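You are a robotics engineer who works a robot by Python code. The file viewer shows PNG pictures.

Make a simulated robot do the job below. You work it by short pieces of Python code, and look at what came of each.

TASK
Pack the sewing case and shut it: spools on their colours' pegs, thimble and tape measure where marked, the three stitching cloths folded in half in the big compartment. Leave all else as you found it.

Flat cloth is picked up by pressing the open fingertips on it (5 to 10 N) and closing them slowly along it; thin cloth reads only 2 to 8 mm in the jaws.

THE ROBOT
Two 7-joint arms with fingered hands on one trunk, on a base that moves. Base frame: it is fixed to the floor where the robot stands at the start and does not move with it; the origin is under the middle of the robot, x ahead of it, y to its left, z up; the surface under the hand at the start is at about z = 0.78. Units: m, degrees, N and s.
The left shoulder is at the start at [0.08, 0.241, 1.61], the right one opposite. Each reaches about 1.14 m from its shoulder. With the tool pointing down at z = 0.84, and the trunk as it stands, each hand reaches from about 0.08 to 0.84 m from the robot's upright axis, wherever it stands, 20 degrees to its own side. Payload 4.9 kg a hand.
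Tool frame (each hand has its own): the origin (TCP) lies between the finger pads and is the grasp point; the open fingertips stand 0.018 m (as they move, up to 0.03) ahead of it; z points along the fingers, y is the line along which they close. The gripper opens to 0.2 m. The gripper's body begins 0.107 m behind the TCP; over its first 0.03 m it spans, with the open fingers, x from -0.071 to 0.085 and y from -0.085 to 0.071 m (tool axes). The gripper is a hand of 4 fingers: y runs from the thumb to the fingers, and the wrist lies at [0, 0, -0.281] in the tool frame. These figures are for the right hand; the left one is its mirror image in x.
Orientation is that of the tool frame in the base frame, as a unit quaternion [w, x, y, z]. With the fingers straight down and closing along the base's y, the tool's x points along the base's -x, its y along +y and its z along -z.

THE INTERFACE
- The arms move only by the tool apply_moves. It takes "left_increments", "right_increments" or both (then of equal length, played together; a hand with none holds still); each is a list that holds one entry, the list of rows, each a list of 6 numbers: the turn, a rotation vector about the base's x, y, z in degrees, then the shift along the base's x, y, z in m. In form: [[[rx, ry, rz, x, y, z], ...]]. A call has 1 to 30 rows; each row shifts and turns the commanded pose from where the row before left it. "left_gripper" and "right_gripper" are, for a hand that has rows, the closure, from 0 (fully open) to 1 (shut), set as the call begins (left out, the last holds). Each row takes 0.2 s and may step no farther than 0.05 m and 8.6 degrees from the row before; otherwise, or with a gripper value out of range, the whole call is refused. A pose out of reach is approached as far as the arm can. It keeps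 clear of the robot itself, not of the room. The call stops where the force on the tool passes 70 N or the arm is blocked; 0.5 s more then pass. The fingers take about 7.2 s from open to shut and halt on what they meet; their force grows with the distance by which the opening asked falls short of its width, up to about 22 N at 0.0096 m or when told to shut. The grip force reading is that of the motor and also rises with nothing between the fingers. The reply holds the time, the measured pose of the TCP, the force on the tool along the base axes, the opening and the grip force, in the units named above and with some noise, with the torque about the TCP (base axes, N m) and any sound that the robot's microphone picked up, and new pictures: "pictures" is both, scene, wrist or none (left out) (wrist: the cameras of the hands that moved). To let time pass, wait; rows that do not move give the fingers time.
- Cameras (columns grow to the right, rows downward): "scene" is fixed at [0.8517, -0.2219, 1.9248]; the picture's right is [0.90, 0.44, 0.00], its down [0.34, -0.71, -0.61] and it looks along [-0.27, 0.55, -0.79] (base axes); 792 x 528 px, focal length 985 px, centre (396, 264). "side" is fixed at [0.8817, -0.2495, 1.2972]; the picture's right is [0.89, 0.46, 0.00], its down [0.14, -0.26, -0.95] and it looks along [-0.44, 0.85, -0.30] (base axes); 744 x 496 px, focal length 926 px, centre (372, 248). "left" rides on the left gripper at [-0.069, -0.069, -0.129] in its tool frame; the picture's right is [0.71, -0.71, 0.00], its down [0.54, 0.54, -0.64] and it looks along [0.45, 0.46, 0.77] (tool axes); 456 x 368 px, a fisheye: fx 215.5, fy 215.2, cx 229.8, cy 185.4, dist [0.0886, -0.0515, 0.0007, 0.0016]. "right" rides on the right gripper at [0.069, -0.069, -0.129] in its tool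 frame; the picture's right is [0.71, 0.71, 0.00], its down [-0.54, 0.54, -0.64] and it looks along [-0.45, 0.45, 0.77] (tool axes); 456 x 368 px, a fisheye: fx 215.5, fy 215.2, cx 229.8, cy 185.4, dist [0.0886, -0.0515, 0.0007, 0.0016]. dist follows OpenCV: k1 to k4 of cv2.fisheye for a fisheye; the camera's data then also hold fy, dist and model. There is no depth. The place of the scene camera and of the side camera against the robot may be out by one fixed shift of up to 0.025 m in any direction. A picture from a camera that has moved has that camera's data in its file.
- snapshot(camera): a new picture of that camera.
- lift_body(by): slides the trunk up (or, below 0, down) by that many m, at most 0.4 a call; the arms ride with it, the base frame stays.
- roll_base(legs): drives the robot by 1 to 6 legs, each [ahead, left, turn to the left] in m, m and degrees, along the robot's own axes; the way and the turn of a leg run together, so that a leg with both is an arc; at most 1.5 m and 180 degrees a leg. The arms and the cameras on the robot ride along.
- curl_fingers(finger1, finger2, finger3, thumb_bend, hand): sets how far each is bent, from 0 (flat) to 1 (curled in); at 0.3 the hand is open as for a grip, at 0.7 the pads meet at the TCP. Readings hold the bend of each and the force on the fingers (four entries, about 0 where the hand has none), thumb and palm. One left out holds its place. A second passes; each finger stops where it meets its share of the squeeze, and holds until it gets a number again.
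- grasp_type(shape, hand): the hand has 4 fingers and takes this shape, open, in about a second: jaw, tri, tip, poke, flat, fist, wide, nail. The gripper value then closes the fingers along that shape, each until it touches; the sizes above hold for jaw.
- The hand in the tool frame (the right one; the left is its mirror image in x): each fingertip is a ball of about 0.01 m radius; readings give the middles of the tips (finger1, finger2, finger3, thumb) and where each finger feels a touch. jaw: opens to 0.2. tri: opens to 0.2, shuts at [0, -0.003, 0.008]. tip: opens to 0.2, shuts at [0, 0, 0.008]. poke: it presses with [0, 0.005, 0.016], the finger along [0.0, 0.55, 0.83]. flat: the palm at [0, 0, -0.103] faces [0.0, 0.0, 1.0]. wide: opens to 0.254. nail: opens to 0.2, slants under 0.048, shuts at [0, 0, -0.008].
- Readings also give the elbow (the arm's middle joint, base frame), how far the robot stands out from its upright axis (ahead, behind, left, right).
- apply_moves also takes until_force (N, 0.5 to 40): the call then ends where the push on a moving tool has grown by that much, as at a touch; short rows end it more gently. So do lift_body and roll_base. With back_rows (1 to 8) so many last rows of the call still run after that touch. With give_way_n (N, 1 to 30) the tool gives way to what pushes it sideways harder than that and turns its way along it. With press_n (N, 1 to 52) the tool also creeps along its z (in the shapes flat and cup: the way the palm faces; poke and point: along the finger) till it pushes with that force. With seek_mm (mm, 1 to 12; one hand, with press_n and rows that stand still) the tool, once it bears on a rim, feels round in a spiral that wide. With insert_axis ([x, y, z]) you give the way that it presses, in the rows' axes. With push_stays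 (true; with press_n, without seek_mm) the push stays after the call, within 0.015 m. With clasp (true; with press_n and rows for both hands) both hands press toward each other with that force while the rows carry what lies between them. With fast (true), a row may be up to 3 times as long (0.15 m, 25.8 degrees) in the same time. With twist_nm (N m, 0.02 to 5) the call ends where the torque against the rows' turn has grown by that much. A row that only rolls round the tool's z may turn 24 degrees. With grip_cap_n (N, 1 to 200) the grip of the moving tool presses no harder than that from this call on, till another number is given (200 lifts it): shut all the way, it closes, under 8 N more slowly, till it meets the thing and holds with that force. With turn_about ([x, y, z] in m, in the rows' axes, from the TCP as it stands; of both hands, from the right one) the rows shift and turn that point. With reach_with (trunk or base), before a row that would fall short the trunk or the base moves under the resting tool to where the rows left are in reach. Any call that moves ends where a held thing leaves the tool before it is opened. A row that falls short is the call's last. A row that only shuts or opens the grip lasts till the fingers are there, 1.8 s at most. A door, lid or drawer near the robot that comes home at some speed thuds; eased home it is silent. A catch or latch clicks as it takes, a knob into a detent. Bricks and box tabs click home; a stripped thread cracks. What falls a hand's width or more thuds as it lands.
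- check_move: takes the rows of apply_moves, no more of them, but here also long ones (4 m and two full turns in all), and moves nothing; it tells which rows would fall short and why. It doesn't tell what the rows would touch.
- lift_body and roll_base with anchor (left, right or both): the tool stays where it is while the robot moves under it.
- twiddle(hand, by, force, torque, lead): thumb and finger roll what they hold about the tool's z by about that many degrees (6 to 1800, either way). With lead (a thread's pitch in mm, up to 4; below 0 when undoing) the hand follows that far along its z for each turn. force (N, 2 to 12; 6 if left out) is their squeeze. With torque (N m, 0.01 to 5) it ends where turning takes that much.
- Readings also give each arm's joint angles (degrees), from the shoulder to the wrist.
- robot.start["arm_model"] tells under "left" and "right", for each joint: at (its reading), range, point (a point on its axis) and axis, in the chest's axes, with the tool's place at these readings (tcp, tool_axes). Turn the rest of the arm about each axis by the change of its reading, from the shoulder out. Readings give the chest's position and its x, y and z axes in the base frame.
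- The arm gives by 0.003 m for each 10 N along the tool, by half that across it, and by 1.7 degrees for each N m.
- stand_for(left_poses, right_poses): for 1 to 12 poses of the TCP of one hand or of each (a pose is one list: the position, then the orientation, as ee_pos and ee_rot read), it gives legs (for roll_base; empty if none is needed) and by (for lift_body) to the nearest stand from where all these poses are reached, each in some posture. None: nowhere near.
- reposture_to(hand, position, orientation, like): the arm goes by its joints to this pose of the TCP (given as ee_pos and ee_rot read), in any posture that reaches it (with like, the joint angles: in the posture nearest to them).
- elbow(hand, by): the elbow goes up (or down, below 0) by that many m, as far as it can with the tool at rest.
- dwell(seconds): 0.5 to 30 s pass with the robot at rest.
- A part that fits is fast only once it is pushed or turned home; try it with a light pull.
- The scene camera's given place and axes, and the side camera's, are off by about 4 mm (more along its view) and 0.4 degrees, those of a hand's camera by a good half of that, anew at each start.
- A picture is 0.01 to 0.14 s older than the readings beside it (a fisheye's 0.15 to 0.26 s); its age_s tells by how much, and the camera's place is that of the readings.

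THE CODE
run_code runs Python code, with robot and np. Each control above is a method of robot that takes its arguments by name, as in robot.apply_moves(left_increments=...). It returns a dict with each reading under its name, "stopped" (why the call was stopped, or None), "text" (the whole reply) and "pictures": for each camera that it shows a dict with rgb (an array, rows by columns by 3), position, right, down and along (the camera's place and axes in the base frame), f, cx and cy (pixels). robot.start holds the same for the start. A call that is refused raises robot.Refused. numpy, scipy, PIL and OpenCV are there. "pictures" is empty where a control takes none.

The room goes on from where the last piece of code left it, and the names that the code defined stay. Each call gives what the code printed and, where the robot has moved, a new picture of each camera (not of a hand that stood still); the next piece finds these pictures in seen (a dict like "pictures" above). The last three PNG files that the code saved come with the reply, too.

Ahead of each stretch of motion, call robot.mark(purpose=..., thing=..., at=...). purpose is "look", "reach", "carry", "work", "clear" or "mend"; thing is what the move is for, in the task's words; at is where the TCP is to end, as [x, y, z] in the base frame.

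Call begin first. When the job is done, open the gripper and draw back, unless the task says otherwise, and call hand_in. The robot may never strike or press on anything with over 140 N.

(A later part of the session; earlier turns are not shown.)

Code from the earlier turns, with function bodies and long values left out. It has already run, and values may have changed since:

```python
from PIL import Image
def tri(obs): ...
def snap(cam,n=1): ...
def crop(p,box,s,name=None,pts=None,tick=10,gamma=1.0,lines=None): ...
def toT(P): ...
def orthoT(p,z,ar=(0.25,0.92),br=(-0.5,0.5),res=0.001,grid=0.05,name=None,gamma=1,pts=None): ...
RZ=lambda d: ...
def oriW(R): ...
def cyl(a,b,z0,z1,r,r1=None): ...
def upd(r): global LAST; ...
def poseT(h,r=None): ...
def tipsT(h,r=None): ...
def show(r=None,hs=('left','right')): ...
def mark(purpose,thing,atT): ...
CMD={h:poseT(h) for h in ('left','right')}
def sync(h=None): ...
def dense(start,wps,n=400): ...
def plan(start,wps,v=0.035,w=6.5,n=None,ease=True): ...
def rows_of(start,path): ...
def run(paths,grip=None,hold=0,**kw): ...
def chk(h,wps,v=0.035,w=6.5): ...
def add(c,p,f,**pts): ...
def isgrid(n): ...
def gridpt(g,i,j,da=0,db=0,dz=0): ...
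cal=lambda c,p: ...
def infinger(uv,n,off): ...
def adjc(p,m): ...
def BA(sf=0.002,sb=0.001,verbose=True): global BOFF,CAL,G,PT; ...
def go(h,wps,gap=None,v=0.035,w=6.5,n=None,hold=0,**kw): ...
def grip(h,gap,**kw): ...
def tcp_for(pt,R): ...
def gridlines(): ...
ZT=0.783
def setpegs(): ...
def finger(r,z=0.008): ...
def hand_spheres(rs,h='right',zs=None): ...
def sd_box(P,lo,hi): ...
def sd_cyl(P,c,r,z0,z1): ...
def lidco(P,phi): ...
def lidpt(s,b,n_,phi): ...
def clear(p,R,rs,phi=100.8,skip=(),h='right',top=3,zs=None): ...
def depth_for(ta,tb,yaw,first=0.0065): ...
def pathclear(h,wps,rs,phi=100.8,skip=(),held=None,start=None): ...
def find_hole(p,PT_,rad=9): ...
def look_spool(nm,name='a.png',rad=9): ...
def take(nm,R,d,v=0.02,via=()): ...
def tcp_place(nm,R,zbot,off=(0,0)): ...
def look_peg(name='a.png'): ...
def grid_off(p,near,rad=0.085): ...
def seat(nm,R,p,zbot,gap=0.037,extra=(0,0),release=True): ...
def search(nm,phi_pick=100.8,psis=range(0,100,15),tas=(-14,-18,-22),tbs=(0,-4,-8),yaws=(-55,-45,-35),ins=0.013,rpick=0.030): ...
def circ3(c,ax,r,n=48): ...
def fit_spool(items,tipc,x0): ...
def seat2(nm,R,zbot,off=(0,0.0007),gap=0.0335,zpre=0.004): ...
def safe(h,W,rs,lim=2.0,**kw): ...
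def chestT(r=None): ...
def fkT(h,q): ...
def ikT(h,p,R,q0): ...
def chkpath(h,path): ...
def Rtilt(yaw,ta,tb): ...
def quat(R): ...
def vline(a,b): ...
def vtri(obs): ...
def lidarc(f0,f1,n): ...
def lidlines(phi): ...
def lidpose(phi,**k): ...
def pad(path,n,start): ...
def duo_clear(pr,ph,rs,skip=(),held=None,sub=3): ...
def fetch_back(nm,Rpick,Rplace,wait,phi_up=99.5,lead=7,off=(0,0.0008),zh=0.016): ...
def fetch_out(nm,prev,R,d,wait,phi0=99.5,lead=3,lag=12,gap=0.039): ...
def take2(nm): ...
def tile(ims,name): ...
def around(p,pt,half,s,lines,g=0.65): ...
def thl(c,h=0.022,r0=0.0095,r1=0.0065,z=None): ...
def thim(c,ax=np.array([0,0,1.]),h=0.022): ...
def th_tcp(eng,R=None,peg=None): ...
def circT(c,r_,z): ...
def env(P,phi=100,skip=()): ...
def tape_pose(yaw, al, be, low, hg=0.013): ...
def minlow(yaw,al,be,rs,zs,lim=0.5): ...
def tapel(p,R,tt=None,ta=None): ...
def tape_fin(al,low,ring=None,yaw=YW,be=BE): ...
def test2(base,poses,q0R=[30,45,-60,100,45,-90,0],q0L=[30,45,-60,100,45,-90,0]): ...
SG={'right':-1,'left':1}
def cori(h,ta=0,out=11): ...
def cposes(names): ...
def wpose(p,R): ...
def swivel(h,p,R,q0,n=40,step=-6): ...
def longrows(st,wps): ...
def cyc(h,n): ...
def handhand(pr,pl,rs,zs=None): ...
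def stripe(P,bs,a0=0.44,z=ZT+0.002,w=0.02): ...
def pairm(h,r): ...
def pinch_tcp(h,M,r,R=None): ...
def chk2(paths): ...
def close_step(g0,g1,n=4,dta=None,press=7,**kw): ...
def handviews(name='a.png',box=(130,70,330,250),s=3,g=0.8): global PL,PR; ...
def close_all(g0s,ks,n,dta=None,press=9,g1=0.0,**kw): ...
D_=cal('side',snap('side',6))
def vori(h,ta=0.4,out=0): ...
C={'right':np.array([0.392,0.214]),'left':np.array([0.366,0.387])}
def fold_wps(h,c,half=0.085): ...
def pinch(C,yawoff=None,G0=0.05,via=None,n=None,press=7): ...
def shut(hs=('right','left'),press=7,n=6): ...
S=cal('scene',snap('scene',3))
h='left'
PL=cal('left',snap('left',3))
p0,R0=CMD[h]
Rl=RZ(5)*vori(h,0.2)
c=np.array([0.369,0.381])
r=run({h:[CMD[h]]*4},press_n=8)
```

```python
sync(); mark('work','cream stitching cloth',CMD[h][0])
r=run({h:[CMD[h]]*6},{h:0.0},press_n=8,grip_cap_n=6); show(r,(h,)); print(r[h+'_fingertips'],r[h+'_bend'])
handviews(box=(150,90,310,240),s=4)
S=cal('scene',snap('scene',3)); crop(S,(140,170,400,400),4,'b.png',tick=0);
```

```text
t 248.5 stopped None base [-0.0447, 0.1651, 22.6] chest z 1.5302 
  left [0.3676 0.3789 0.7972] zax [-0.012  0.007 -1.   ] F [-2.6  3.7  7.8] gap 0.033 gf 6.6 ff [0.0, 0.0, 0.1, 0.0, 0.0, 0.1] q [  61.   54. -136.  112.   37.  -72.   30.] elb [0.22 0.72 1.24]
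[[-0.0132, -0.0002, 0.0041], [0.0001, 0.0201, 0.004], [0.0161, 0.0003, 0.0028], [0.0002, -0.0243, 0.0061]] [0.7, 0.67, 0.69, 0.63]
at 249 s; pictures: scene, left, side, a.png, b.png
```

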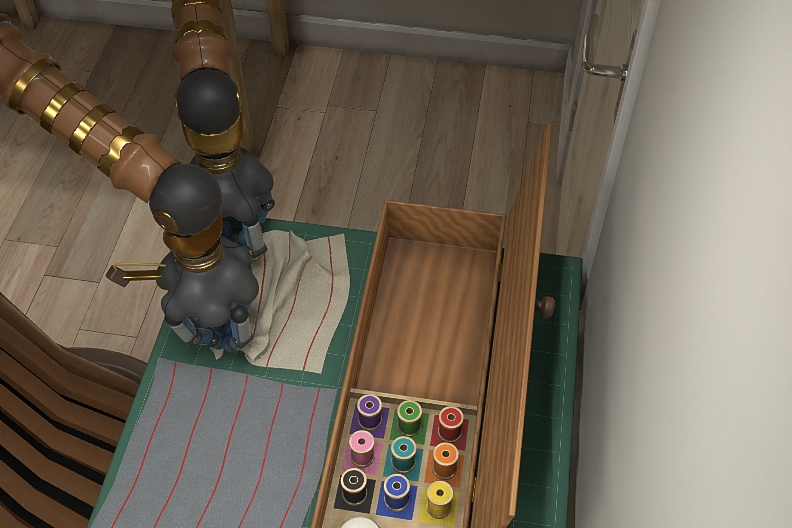

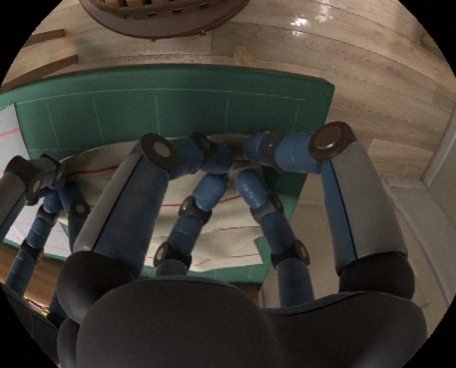

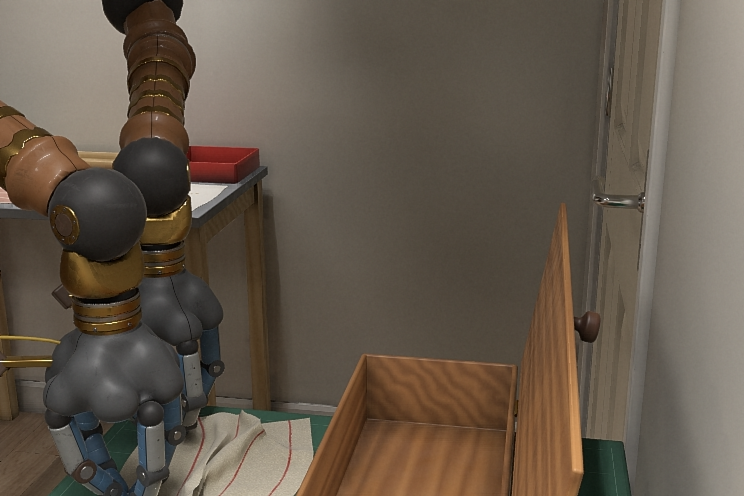

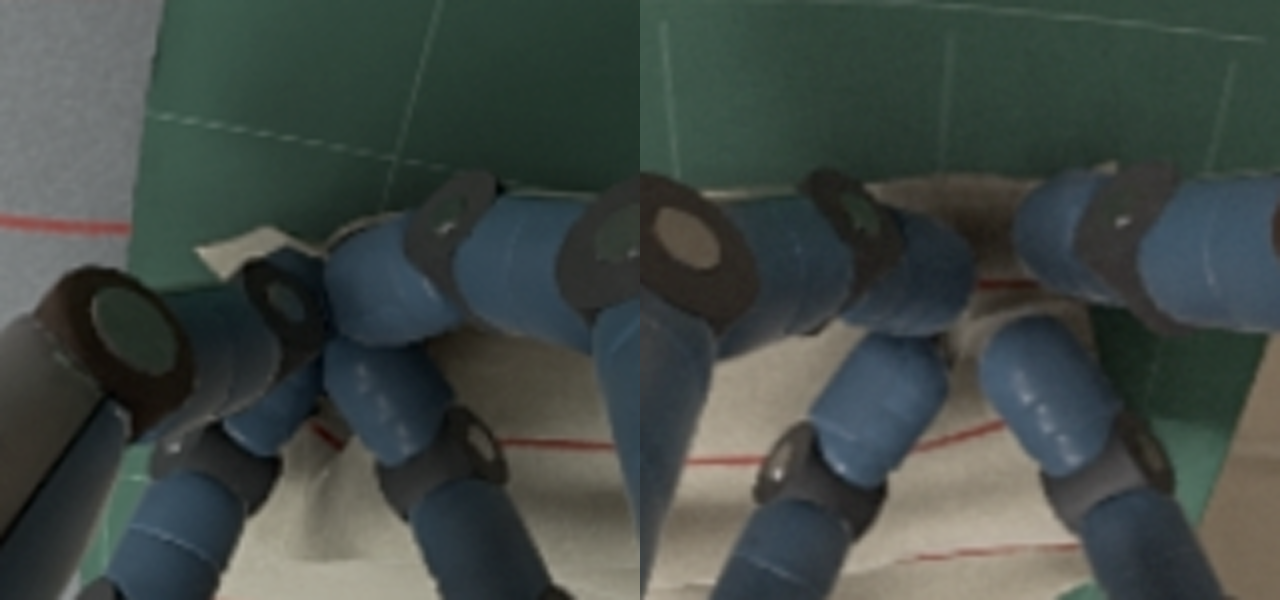

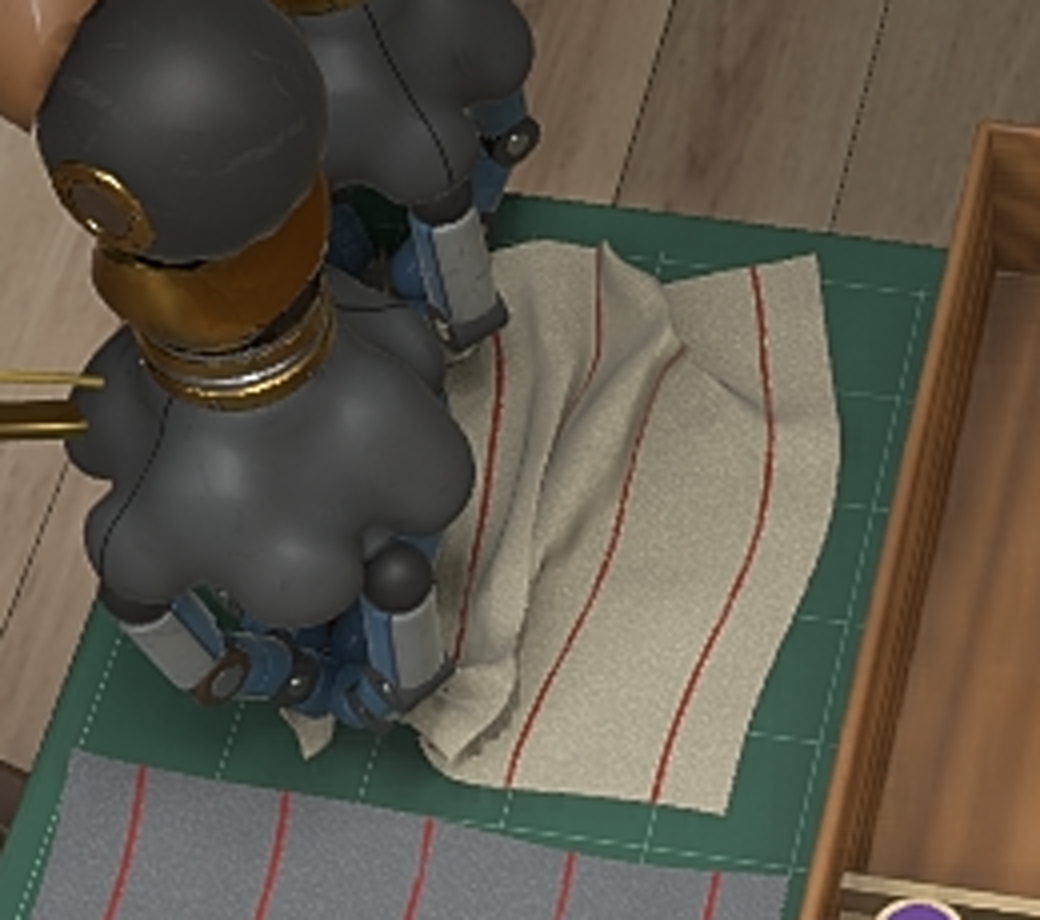

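```python
sync()
r=run({h:[CMD[h]]*4},{h:0.0},press_n=7,grip_cap_n=200); show(r,(h,)); print(r[h+'_fingertips'],r[h+'_bend'])
handviews(box=(150,90,310,240),s=4)
```

```text
t 249.6 stopped None base [-0.0446, 0.165, 22.6] chest z 1.5303 
  left [0.3685 0.3777 0.795 ] zax [-0.006 -0.002 -1.   ] F [ 0.5 -0.7  8.4] gap 0.0277 gf 22.4 ff [0.1, 0.0, 0.1, 0.0, 0.0, 0.1] q [  62.   54. -136.  112.   36.  -71.   30.] elb [0.22 0.72 1.24]
[[-0.0063, 0.0, -0.0003], [0.0006, 0.0118, 0.0006], [0.0089, 0.0012, 0.0006], [-0.0002, -0.0154, 0.0033]] [0.73, 0.71, 0.72, 0.65]
at 250 s; pictures: scene, left, side, a.png
```

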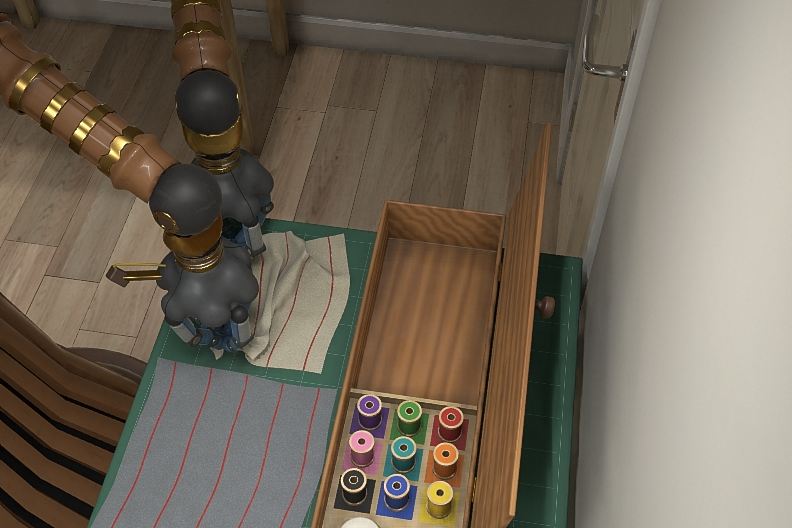

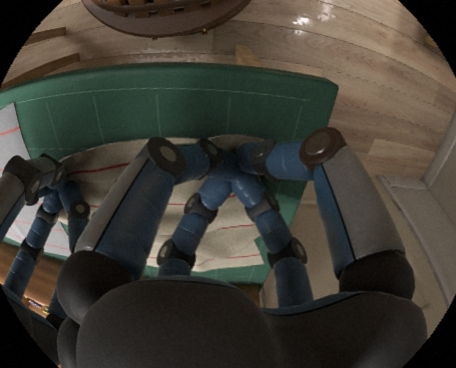

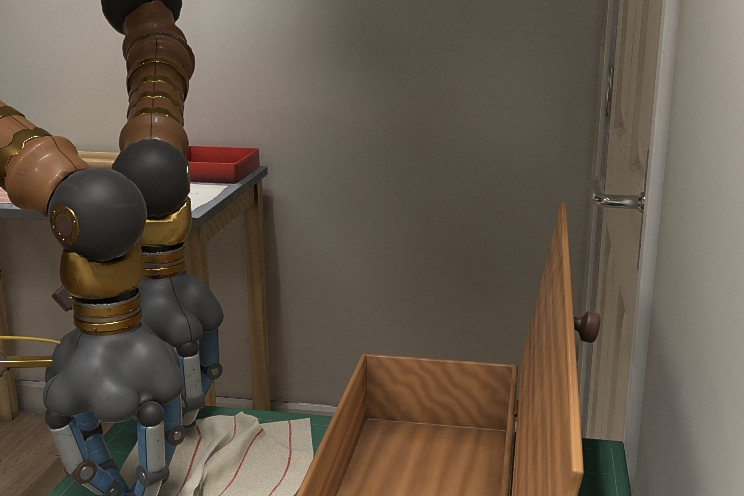

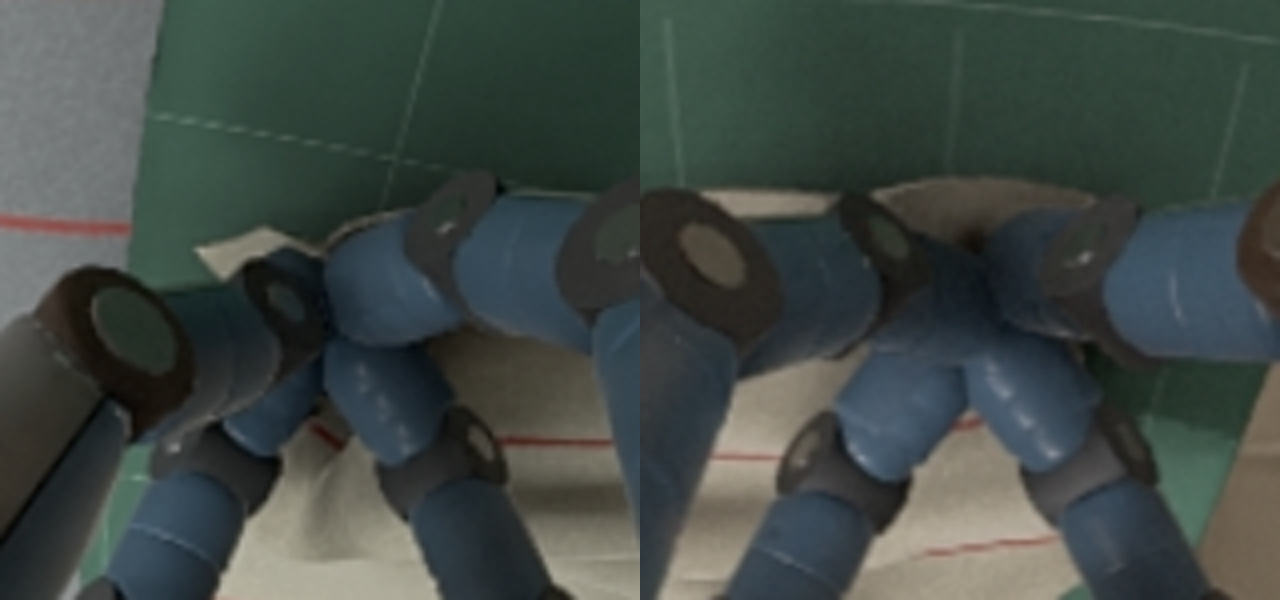

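```python
sync()
mark('carry','cream stitching cloth',[0.70,0.199,0.822])
tg={'right':np.array([0.40,0.212,0.852]),'left':np.array([0.385,0.378,0.852])}
paths={h:[(CMD[h][0]+[0,0,z],CMD[h][1]) for z in (0.003,0.009)]+plan((CMD[h][0]+[0,0,0.009],CMD[h][1]),[(tg[h],cori(h,-2,0))],n=5) for h in tg}
r=run(paths,hold=1); show(r)
for h in paths: print(r[h+'_fingertips'])
handviews(box=(110,50,350,260),s=2.6)
S=cal('scene',snap('scene',3)); crop(S,(140,170,400,400),4,'b.png',tick=0);
```

```text
t 251.4 stopped None base [-0.0447, 0.1651, 22.6] chest z 1.5302 
  left [0.3851 0.3782 0.8498] zax [ 0.03  -0.003 -1.   ] F [ 1.  -0.3 -0.6] gap 0.0246 gf 22.2 ff [0.0, 0.0, 0.0, 0.0, 0.0, 0.1] q [  60.   58. -133.  118.   38.  -75.   28.] elb [0.23 0.74 1.27]
  right [0.4007 0.2121 0.8516] zax [ 0.033 -0.003 -0.999] F [-0.7  0.6 -0.3] gap 0.0036 gf 22.4 ff [0.0, 0.0, 0.1, 0.1, 0.1, 0.0] q [-99.  65. 129. 111. -49. -66. -69.] elb [0.04 0.33 1.32]
[[0.0152, -0.0005, 0.0004], [0.0005, 0.0136, 0.0058], [-0.0121, 0.0025, 0.0083], [0.0001, -0.0042, 0.0082]]
[[-0.0066, -0.0009, 0.0012], [0.0007, 0.0109, 0.003], [0.0086, 0.0008, 0.0013], [-0.0008, -0.0147, 0.0044]]
at 255 s; pictures: scene, right, left, side, a.png, b.png
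```

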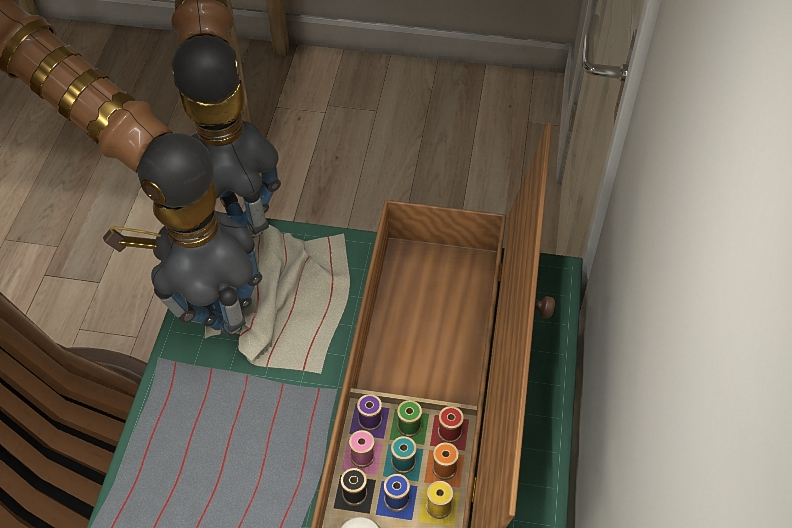

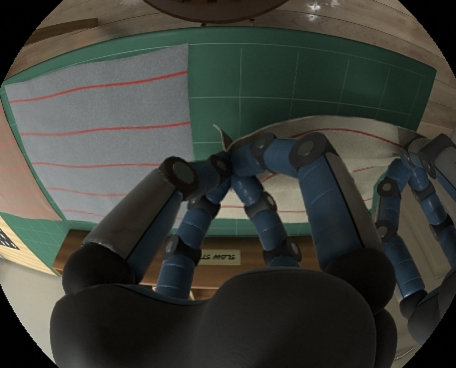

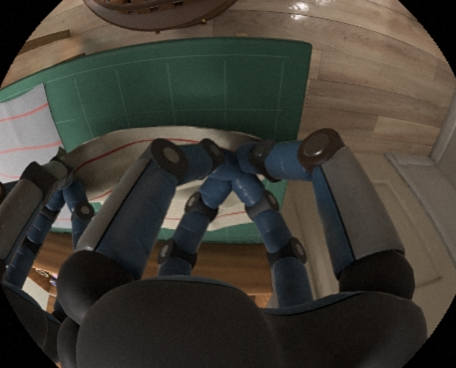

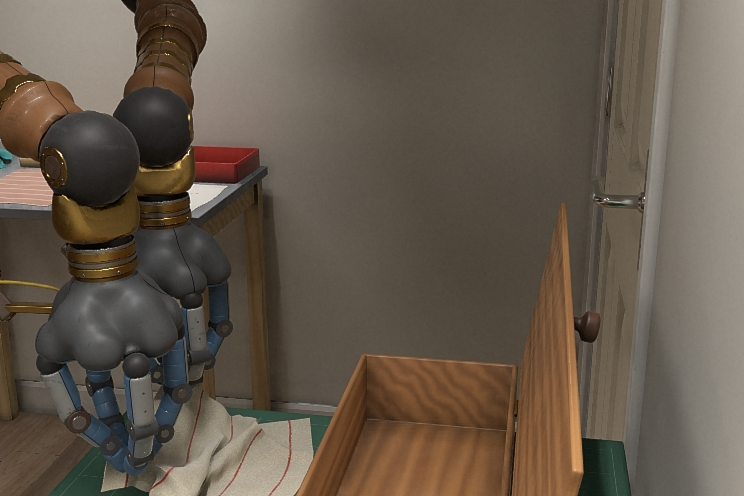

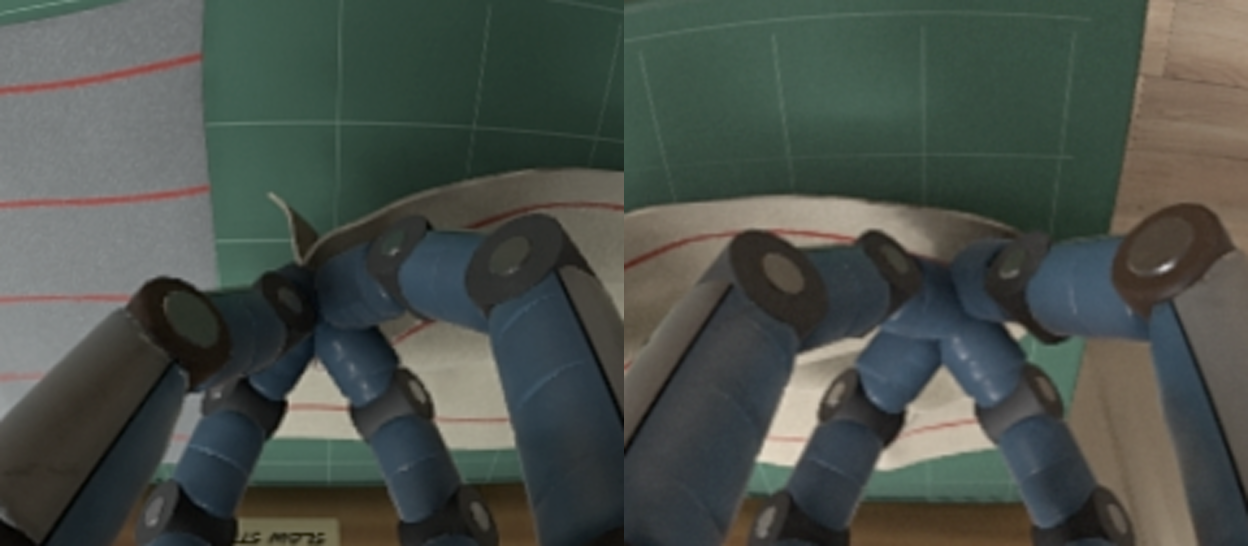

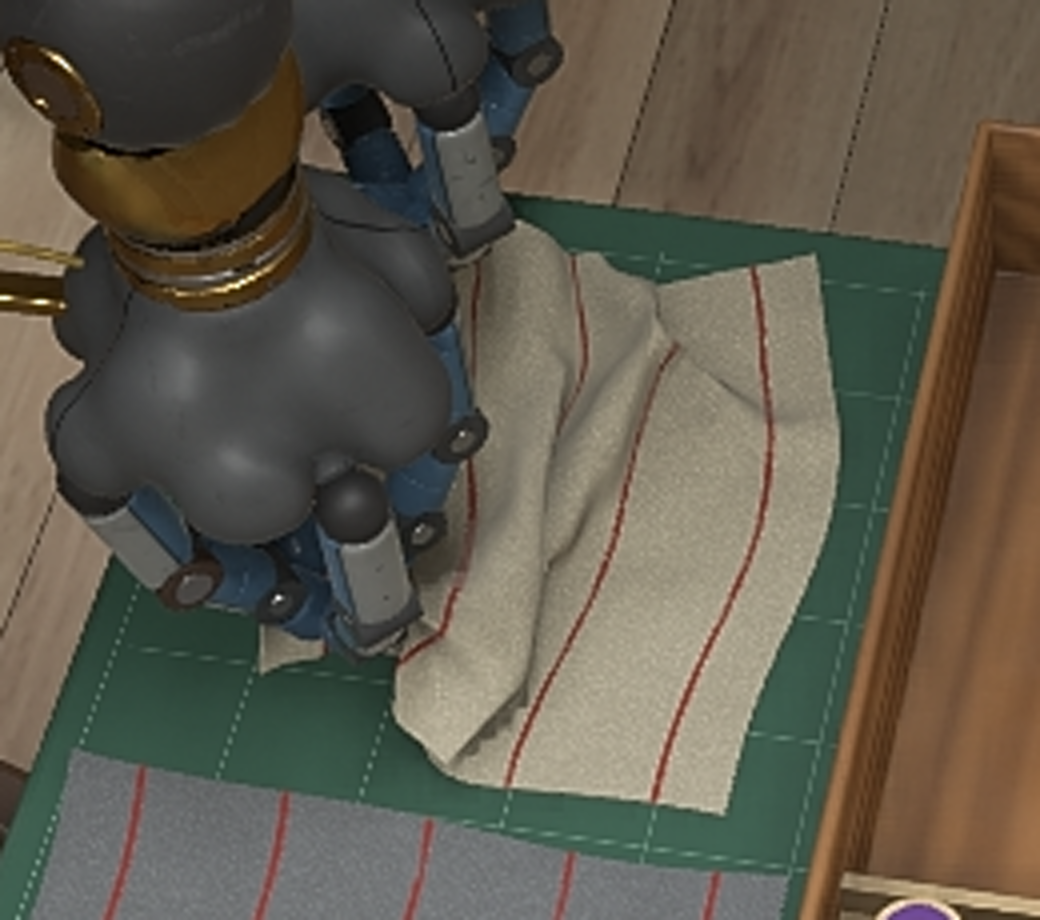

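```python
def go2(W,gap=None,v=0.03,w=5,n=None,hold=0,check=True,**kw):
    sync(); n=n or max(len(plan(CMD[h],W[h],v,w)) for h in W)
    paths={h:plan(CMD[h],W[h],n=n) for h in W}
    if check:
        ck=chk2(paths); assert ck.startswith('every'),ck
    r=run(paths,None if gap is None else {h:gap for h in W},hold,**kw); show(r); return r
BC=0.285
W={h:[(np.array([0.44,BC+0.005+SG[h]*0.086,0.96]),cori(h,-10,1)),(np.array([0.49,BC+SG[h]*0.089,1.06]),cori(h,-18,2)),(np.array([0.55,BC+SG[h]*0.089,1.115]),cori(h,-22,2))] for h in C}
r=go2(W,hold=2)
for h in C: print(r[h+'_fingertips'])
D_=cal('side',snap('side',3)); S=cal('scene',snap('scene',3))
crop(D_,(200,50,560,496),2.2,'a.png',tick=20); crop(S,(230,60,500,400),3,'b.png',tick=20);
```

```text
Traceback (most recent call last):
  File "code133", line 9, in <module>
    r=go2(W,hold=2)
  File "code133", line 5, in go2
    ck=chk2(paths); assert ck.startswith('every'),ck
                           ~~~~~~~~~~~~~^^^^^^^^^
AssertionError: left hand would fall short: row 11 (row 11: the arm would meet the other arm; short by 0.02 m and 1.0 degrees; another posture of the arm reaches the last pose; with reach_with the robot looks for a place from which the rows are in reach)
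at 259 s; pictures: scene, side
```

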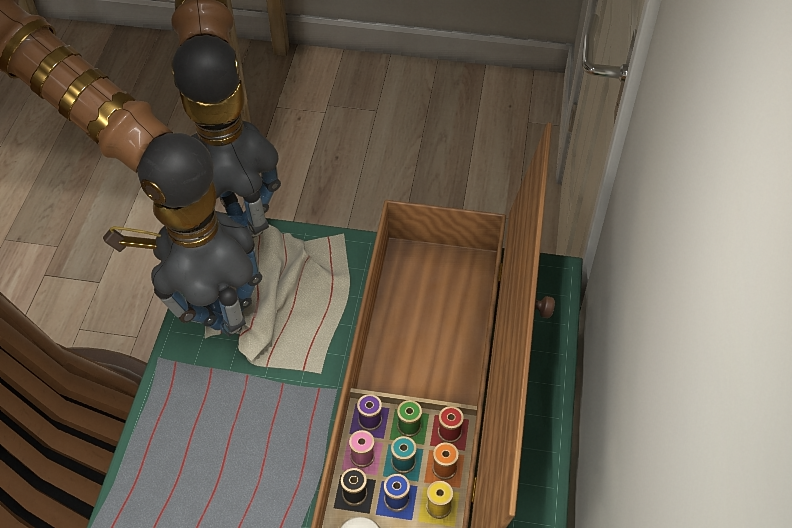

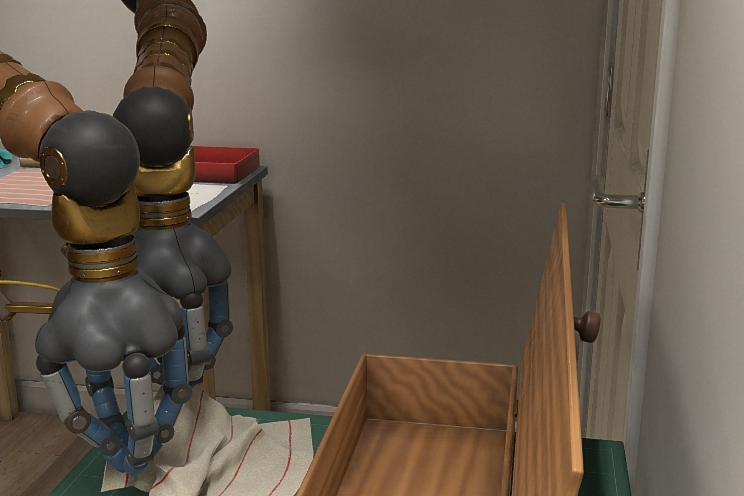

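```python
sync()
def tryW(W,v=0.04,w=7):
    n=max(len(plan(CMD[h],W[h],v,w)) for h in W); n=min(n,30)
    return n,chk2({h:plan(CMD[h],W[h],n=n) for h in W})[:200]
def mk(L,half=0.088): return {h:[(np.array([a,BC+SG[h]*half,z]),cori(h,ta,o)) for a,z,ta,o in L] for h in C}
tail=[(0.722,1.03,-22,2),(0.60,0.90,-5,0),(0.65,0.88,-5,0),(0.70,0.83,-10,0)]
for nm,L in [('fwd',[(0.47,0.96,-10,1),(0.55,1.06,-18,2),(0.62,1.115,-22,2),(0.70,1.11,-24,2)]),
             ('lean35',[(0.47,0.96,-20,1),(0.55,1.06,-32,2),(0.62,1.115,-35,2),(0.70,1.11,-35,2)]),
             ('lean45',[(0.47,0.96,-25,1),(0.55,1.06,-42,2),(0.62,1.115,-45,2),(0.70,1.11,-40,2)]),
             ('out8',[(0.47,0.96,-15,6),(0.55,1.06,-25,10),(0.62,1.115,-28,10),(0.70,1.11,-28,8)]),
             ('upright',[(0.47,0.96,-4,1),(0.55,1.06,-8,2),(0.62,1.115,-10,2),(0.70,1.11,-15,2)]),
             ('low',[(0.47,0.96,-10,1),(0.55,1.04,-18,2),(0.62,1.06,-22,2),(0.70,1.06,-24,2)])]:
    print(nm,tryW(mk(L+tail)))
```

```text
fwd (23, 'every row is in reach')
lean35 (23, 'every row is in reach')
lean45 (23, 'every row is in reach')
out8 (23, 'every row is in reach')
upright (23, 'every row is in reach')
low (21, 'every row is in reach')
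at 260 s; pictures: scene, side
```

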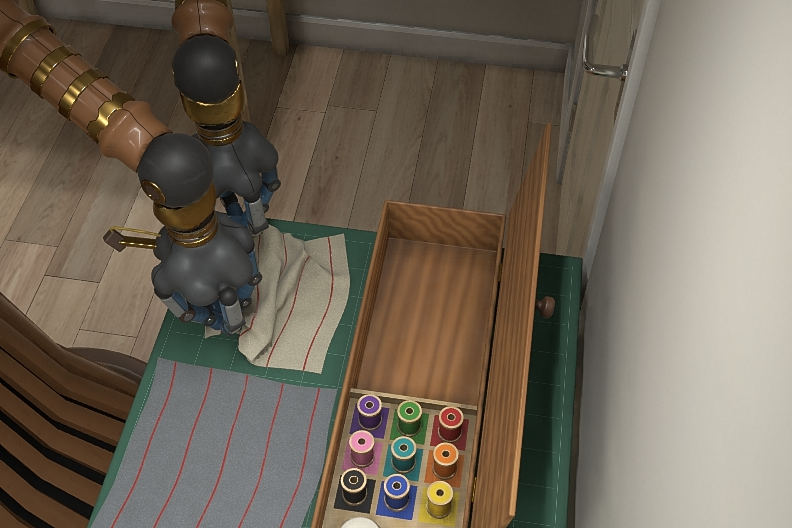

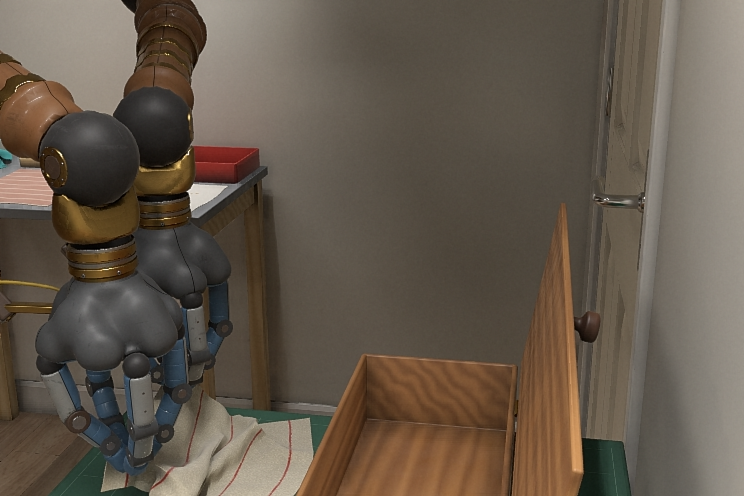

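```python
W=mk([(0.47,0.96,-10,1),(0.55,1.07,-18,2),(0.62,1.118,-22,2),(0.705,1.10,-23,2)])
r=go2(W,hold=2)
for h in C: print(r[h+'_fingertips'])
D_=cal('side',snap('side',3)); S=cal('scene',snap('scene',3))
crop(D_,(280,50,640,496),2.2,'a.png',tick=20); crop(S,(330,60,600,420),3,'b.png',tick=20);
```

```text
t 263.8 stopped None base [-0.0447, 0.1651, 22.6] chest z 1.5305 
  left [0.7039 0.3736 1.1   ] zax [ 0.393 -0.036 -0.919] F [-1.4 -1.1  1.2] gap 0.0239 gf 22.1 ff [0.0, 0.0, 0.0, 0.0, 0.0, 0.0] q [ 45.  71. -98. 110.  50. -76.  18.] elb [0.35 0.72 1.38]
  right [0.7038 0.1967 1.1   ] zax [ 0.393  0.036 -0.919] F [-0.5 -0.9 -1. ] gap 0.0036 gf 21.6 ff [0.0, 0.0, 0.0, 0.0, 0.0, 0.1] q [-76.  71.  98. 109. -56. -70. -77.] elb [0.21 0.35 1.38]
[[0.0152, -0.0005, 0.0004], [0.0014, 0.0143, 0.0058], [-0.0121, 0.0025, 0.0083], [0.0001, -0.0042, 0.0082]]
[[-0.0051, -0.0016, 0.0008], [0.0007, 0.0109, 0.003], [0.009, 0.0005, 0.0018], [-0.0008, -0.0147, 0.0044]]
at 266 s; pictures: scene, right, left, side, a.png, b.png
```

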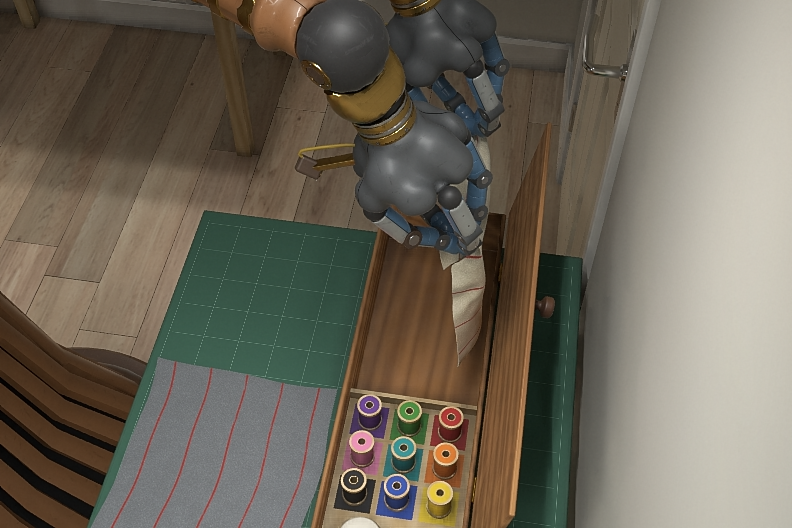

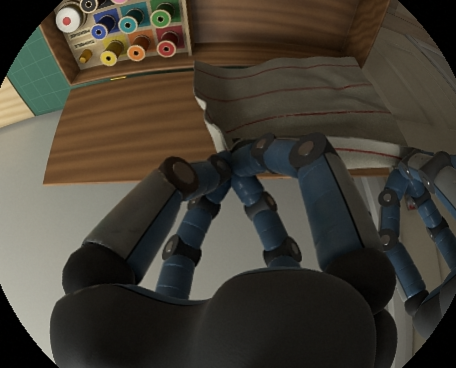

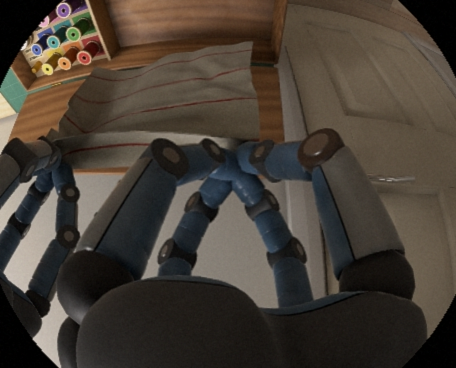

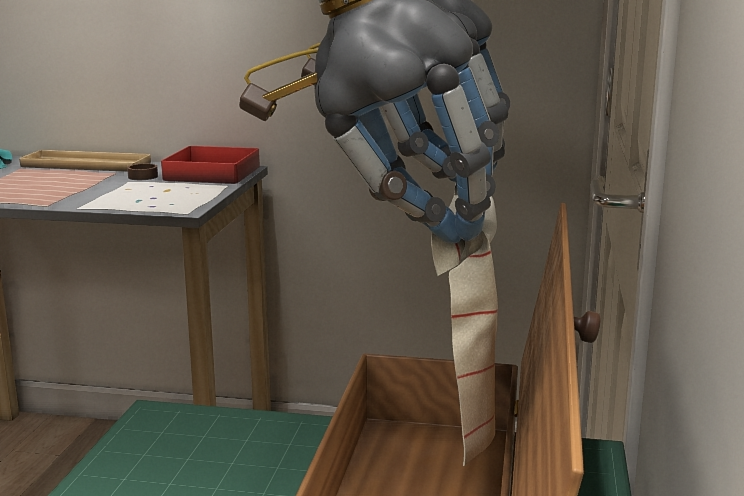

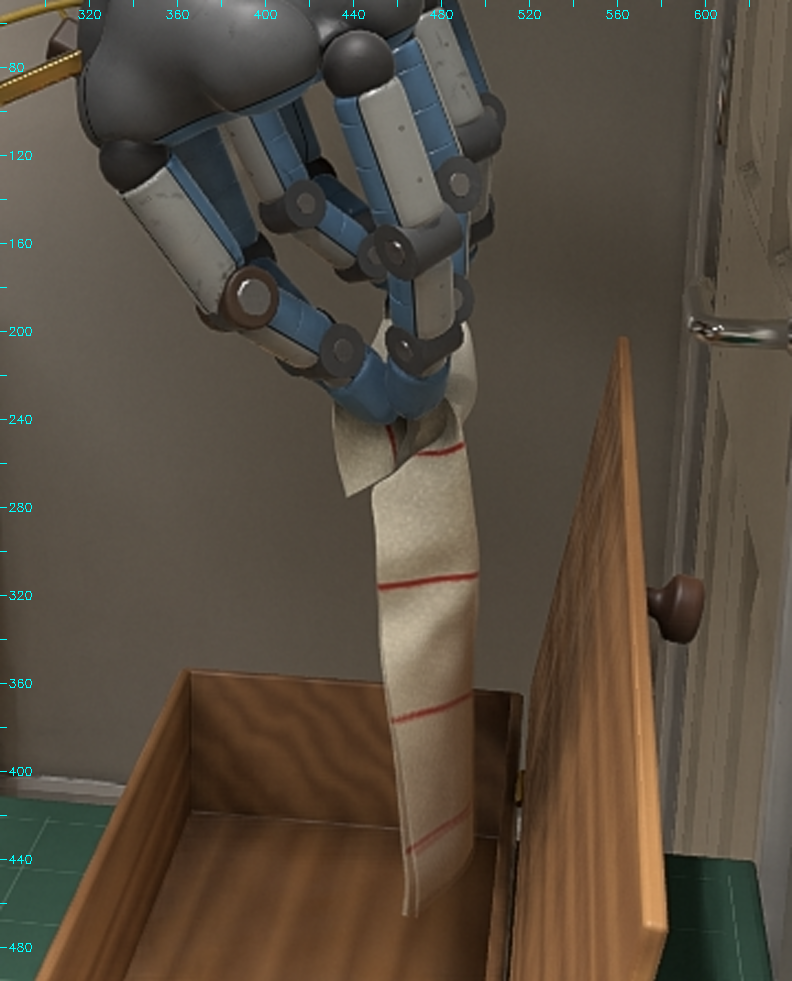

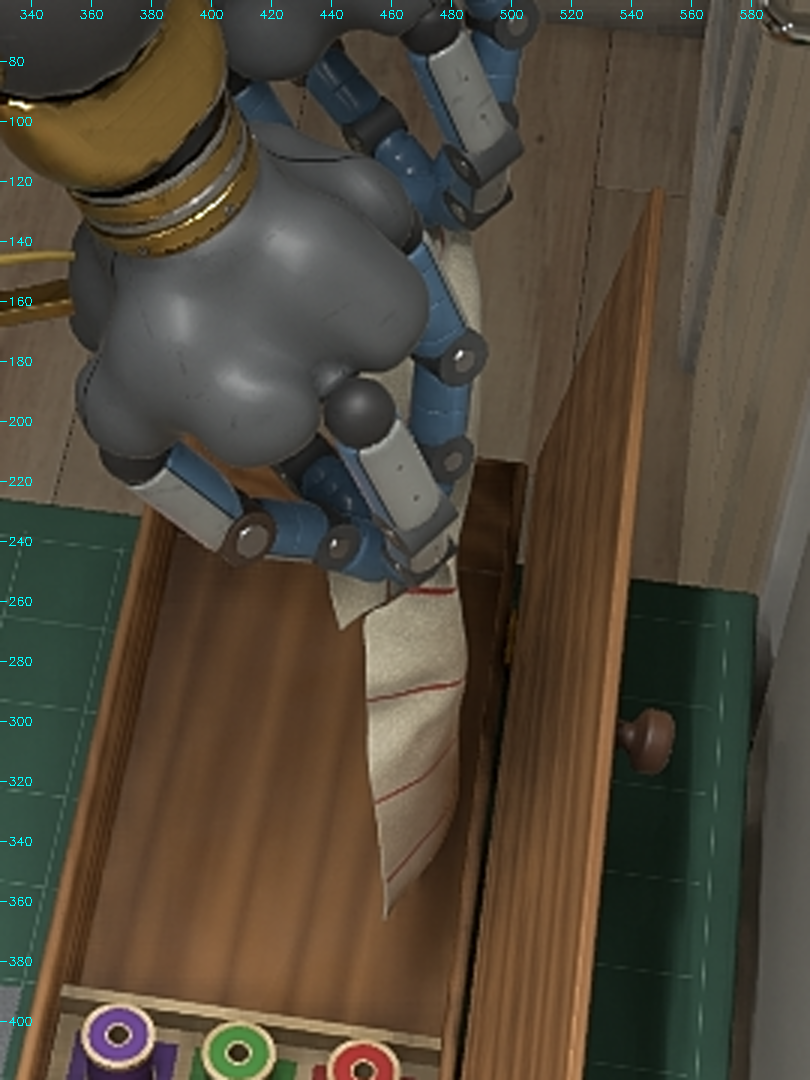

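```python
PR=cal('right',snap('right',4)); PL=cal('left',snap('left',4))
a=crop(PR,(170,35,420,185),4.5,tick=10,gamma=0.7); b=crop(PL,(40,25,290,175),4.5,tick=10,gamma=0.7)
Image.fromarray(a).save('a.png'); Image.fromarray(b).save('b.png')
def T3(*obs):
    o=tri(list(obs)); print(np.round(toT(o[0]),4),np.round(o[1],4) if len(o)>1 else ''); return toT(o[0])
T3((D_,(465,466)),(S,(458,366))); T3((D_,(465,466)),(S,(458,366)),(PR,(196,62)),(PL,(93,66))); T3((PR,(356,57)),(PL,(252,42)))
T3((D_,(451,316)),(S,(452,293))); T3((D_,(437,275)),(S,(443,269)))
```

```text
[0.7232 0.1545 0.9044] [[-0.5 -0. ]
 [ 0.3  0. ]]
[0.7226 0.1546 0.9051] [[-1.2 -0.9]
 [-0.1 -0.4]
 [-2.1 -2.1]
 [ 1.9  2. ]]
[0.7021 0.393  0.9013] [[-0.   0.1]
 [ 0.  -0.1]]
[0.7076 0.1742 1.025 ] [[-0. -0.]
 [ 0.  0.]]
[0.695  0.1832 1.0553] [[ 0. -0.]
 [-0. -0.]]
at 273 s; pictures: a.png, b.png
```

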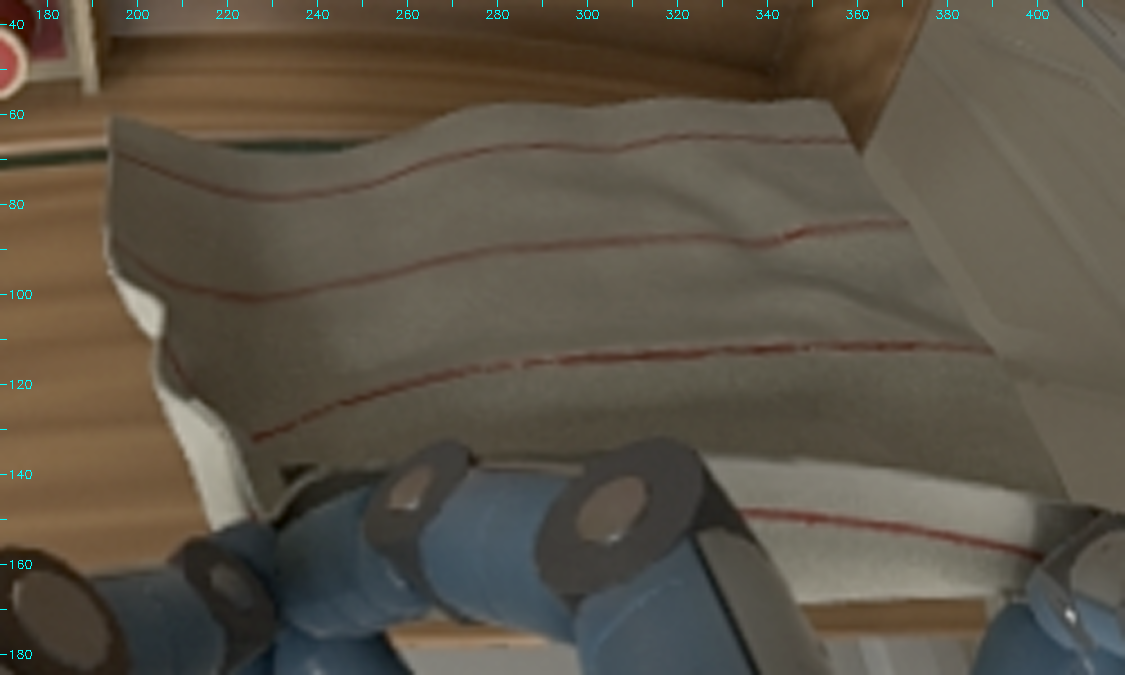

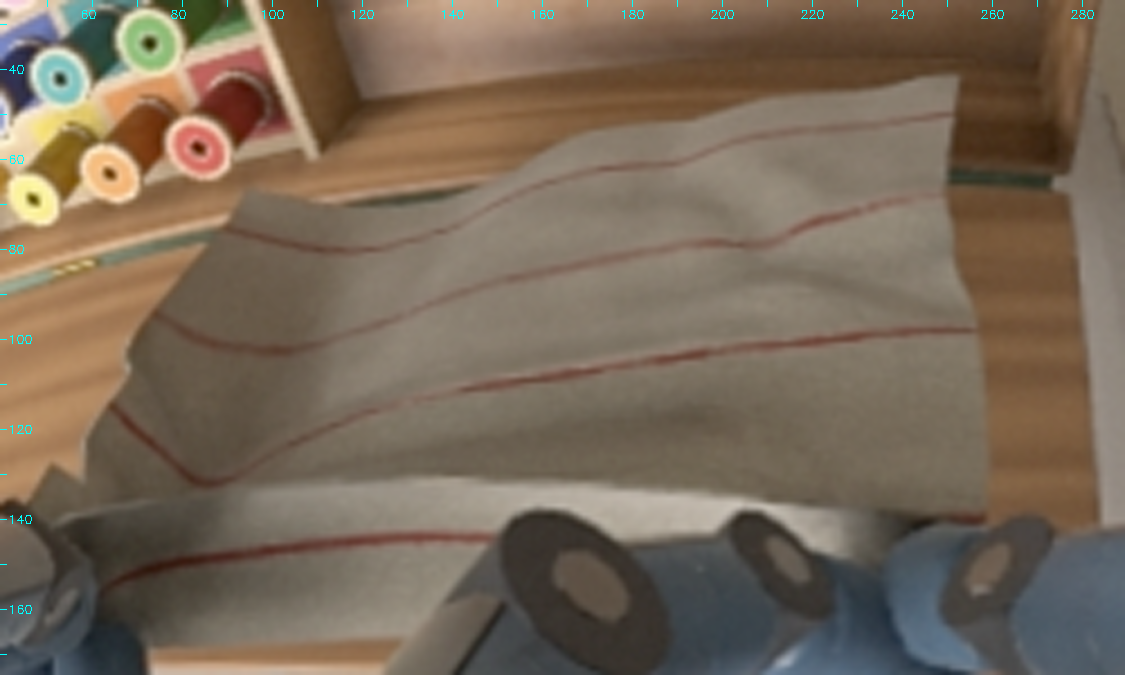

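```python
BC=0.290
L=[(0.665,1.06,-18,1),(0.61,1.02,-12,0),(0.595,0.992,-10,0),(0.615,0.968,-12,0),(0.67,0.915,-20,0),(0.722,0.860,-28,0)]
W=mk(L,0.086)
for h in W: print(pathclear(h,W[h],0.014,phi=100))
print(tryW(mk(L+[(0.68,0.855,-8,0),(0.645,0.845,8,0),(0.655,0.815,10,0)],0.086)))
mark('work','cream stitching cloth',W['right'][-1][0])
r=go2(W,v=0.018,w=4,hold=1)
D_=cal('side',snap('side',3)); S=cal('scene',snap('scene',3))
crop(S,(330,160,530,420),4,'b.png',tick=20); handviews(box=(60,0,400,240),s=1.8)
```

```text
[((6.4, 'back', 1, -0.001), [0.722, 0.204, 0.86]), ((60.1, 'lid', 1, -0.011), [0.679, 0.204, 0.906]), ((61.6, 'front', 0, -0.011), [0.667, 0.204, 0.918])]
[((6.4, 'back', 1, -0.001), [0.722, 0.376, 0.86]), ((17.0, 'lwall', 3, -0.025), [0.711, 0.376, 0.872]), ((67.3, 'front', 0, 0.008), [0.639, 0.376, 0.945]), ((78.1, 'lid', 2, 0.008), [0.699, 0.374, 1.094])]
(17, 'every row is in reach')
t 282.1 stopped None base [-0.0447, 0.1651, 22.6] chest z 1.5307 
  left [0.7226 0.3759 0.8597] zax [ 0.469  0.006 -0.883] F [ 0.2 -0.2  0.2] gap 0.0239 gf 21.8 ff [0.1, 0.0, 0.0, 0.0, 0.0, 0.0] q [  42.   56. -111.   88.   27.  -57.   20.] elb [0.33 0.66 1.26]
  right [0.7228 0.2042 0.8605] zax [ 0.469  0.001 -0.883] F [ 0.5 -0.5 -1.9] gap 0.0036 gf 22.2 ff [0.0, 0.0, 0.0, 0.0, 0.0, 0.1] q [-74.  54. 108.  85. -43. -46. -67.] elb [0.21 0.28 1.26]
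at 282 s; pictures: scene, right, left, side, b.png, a.png
```

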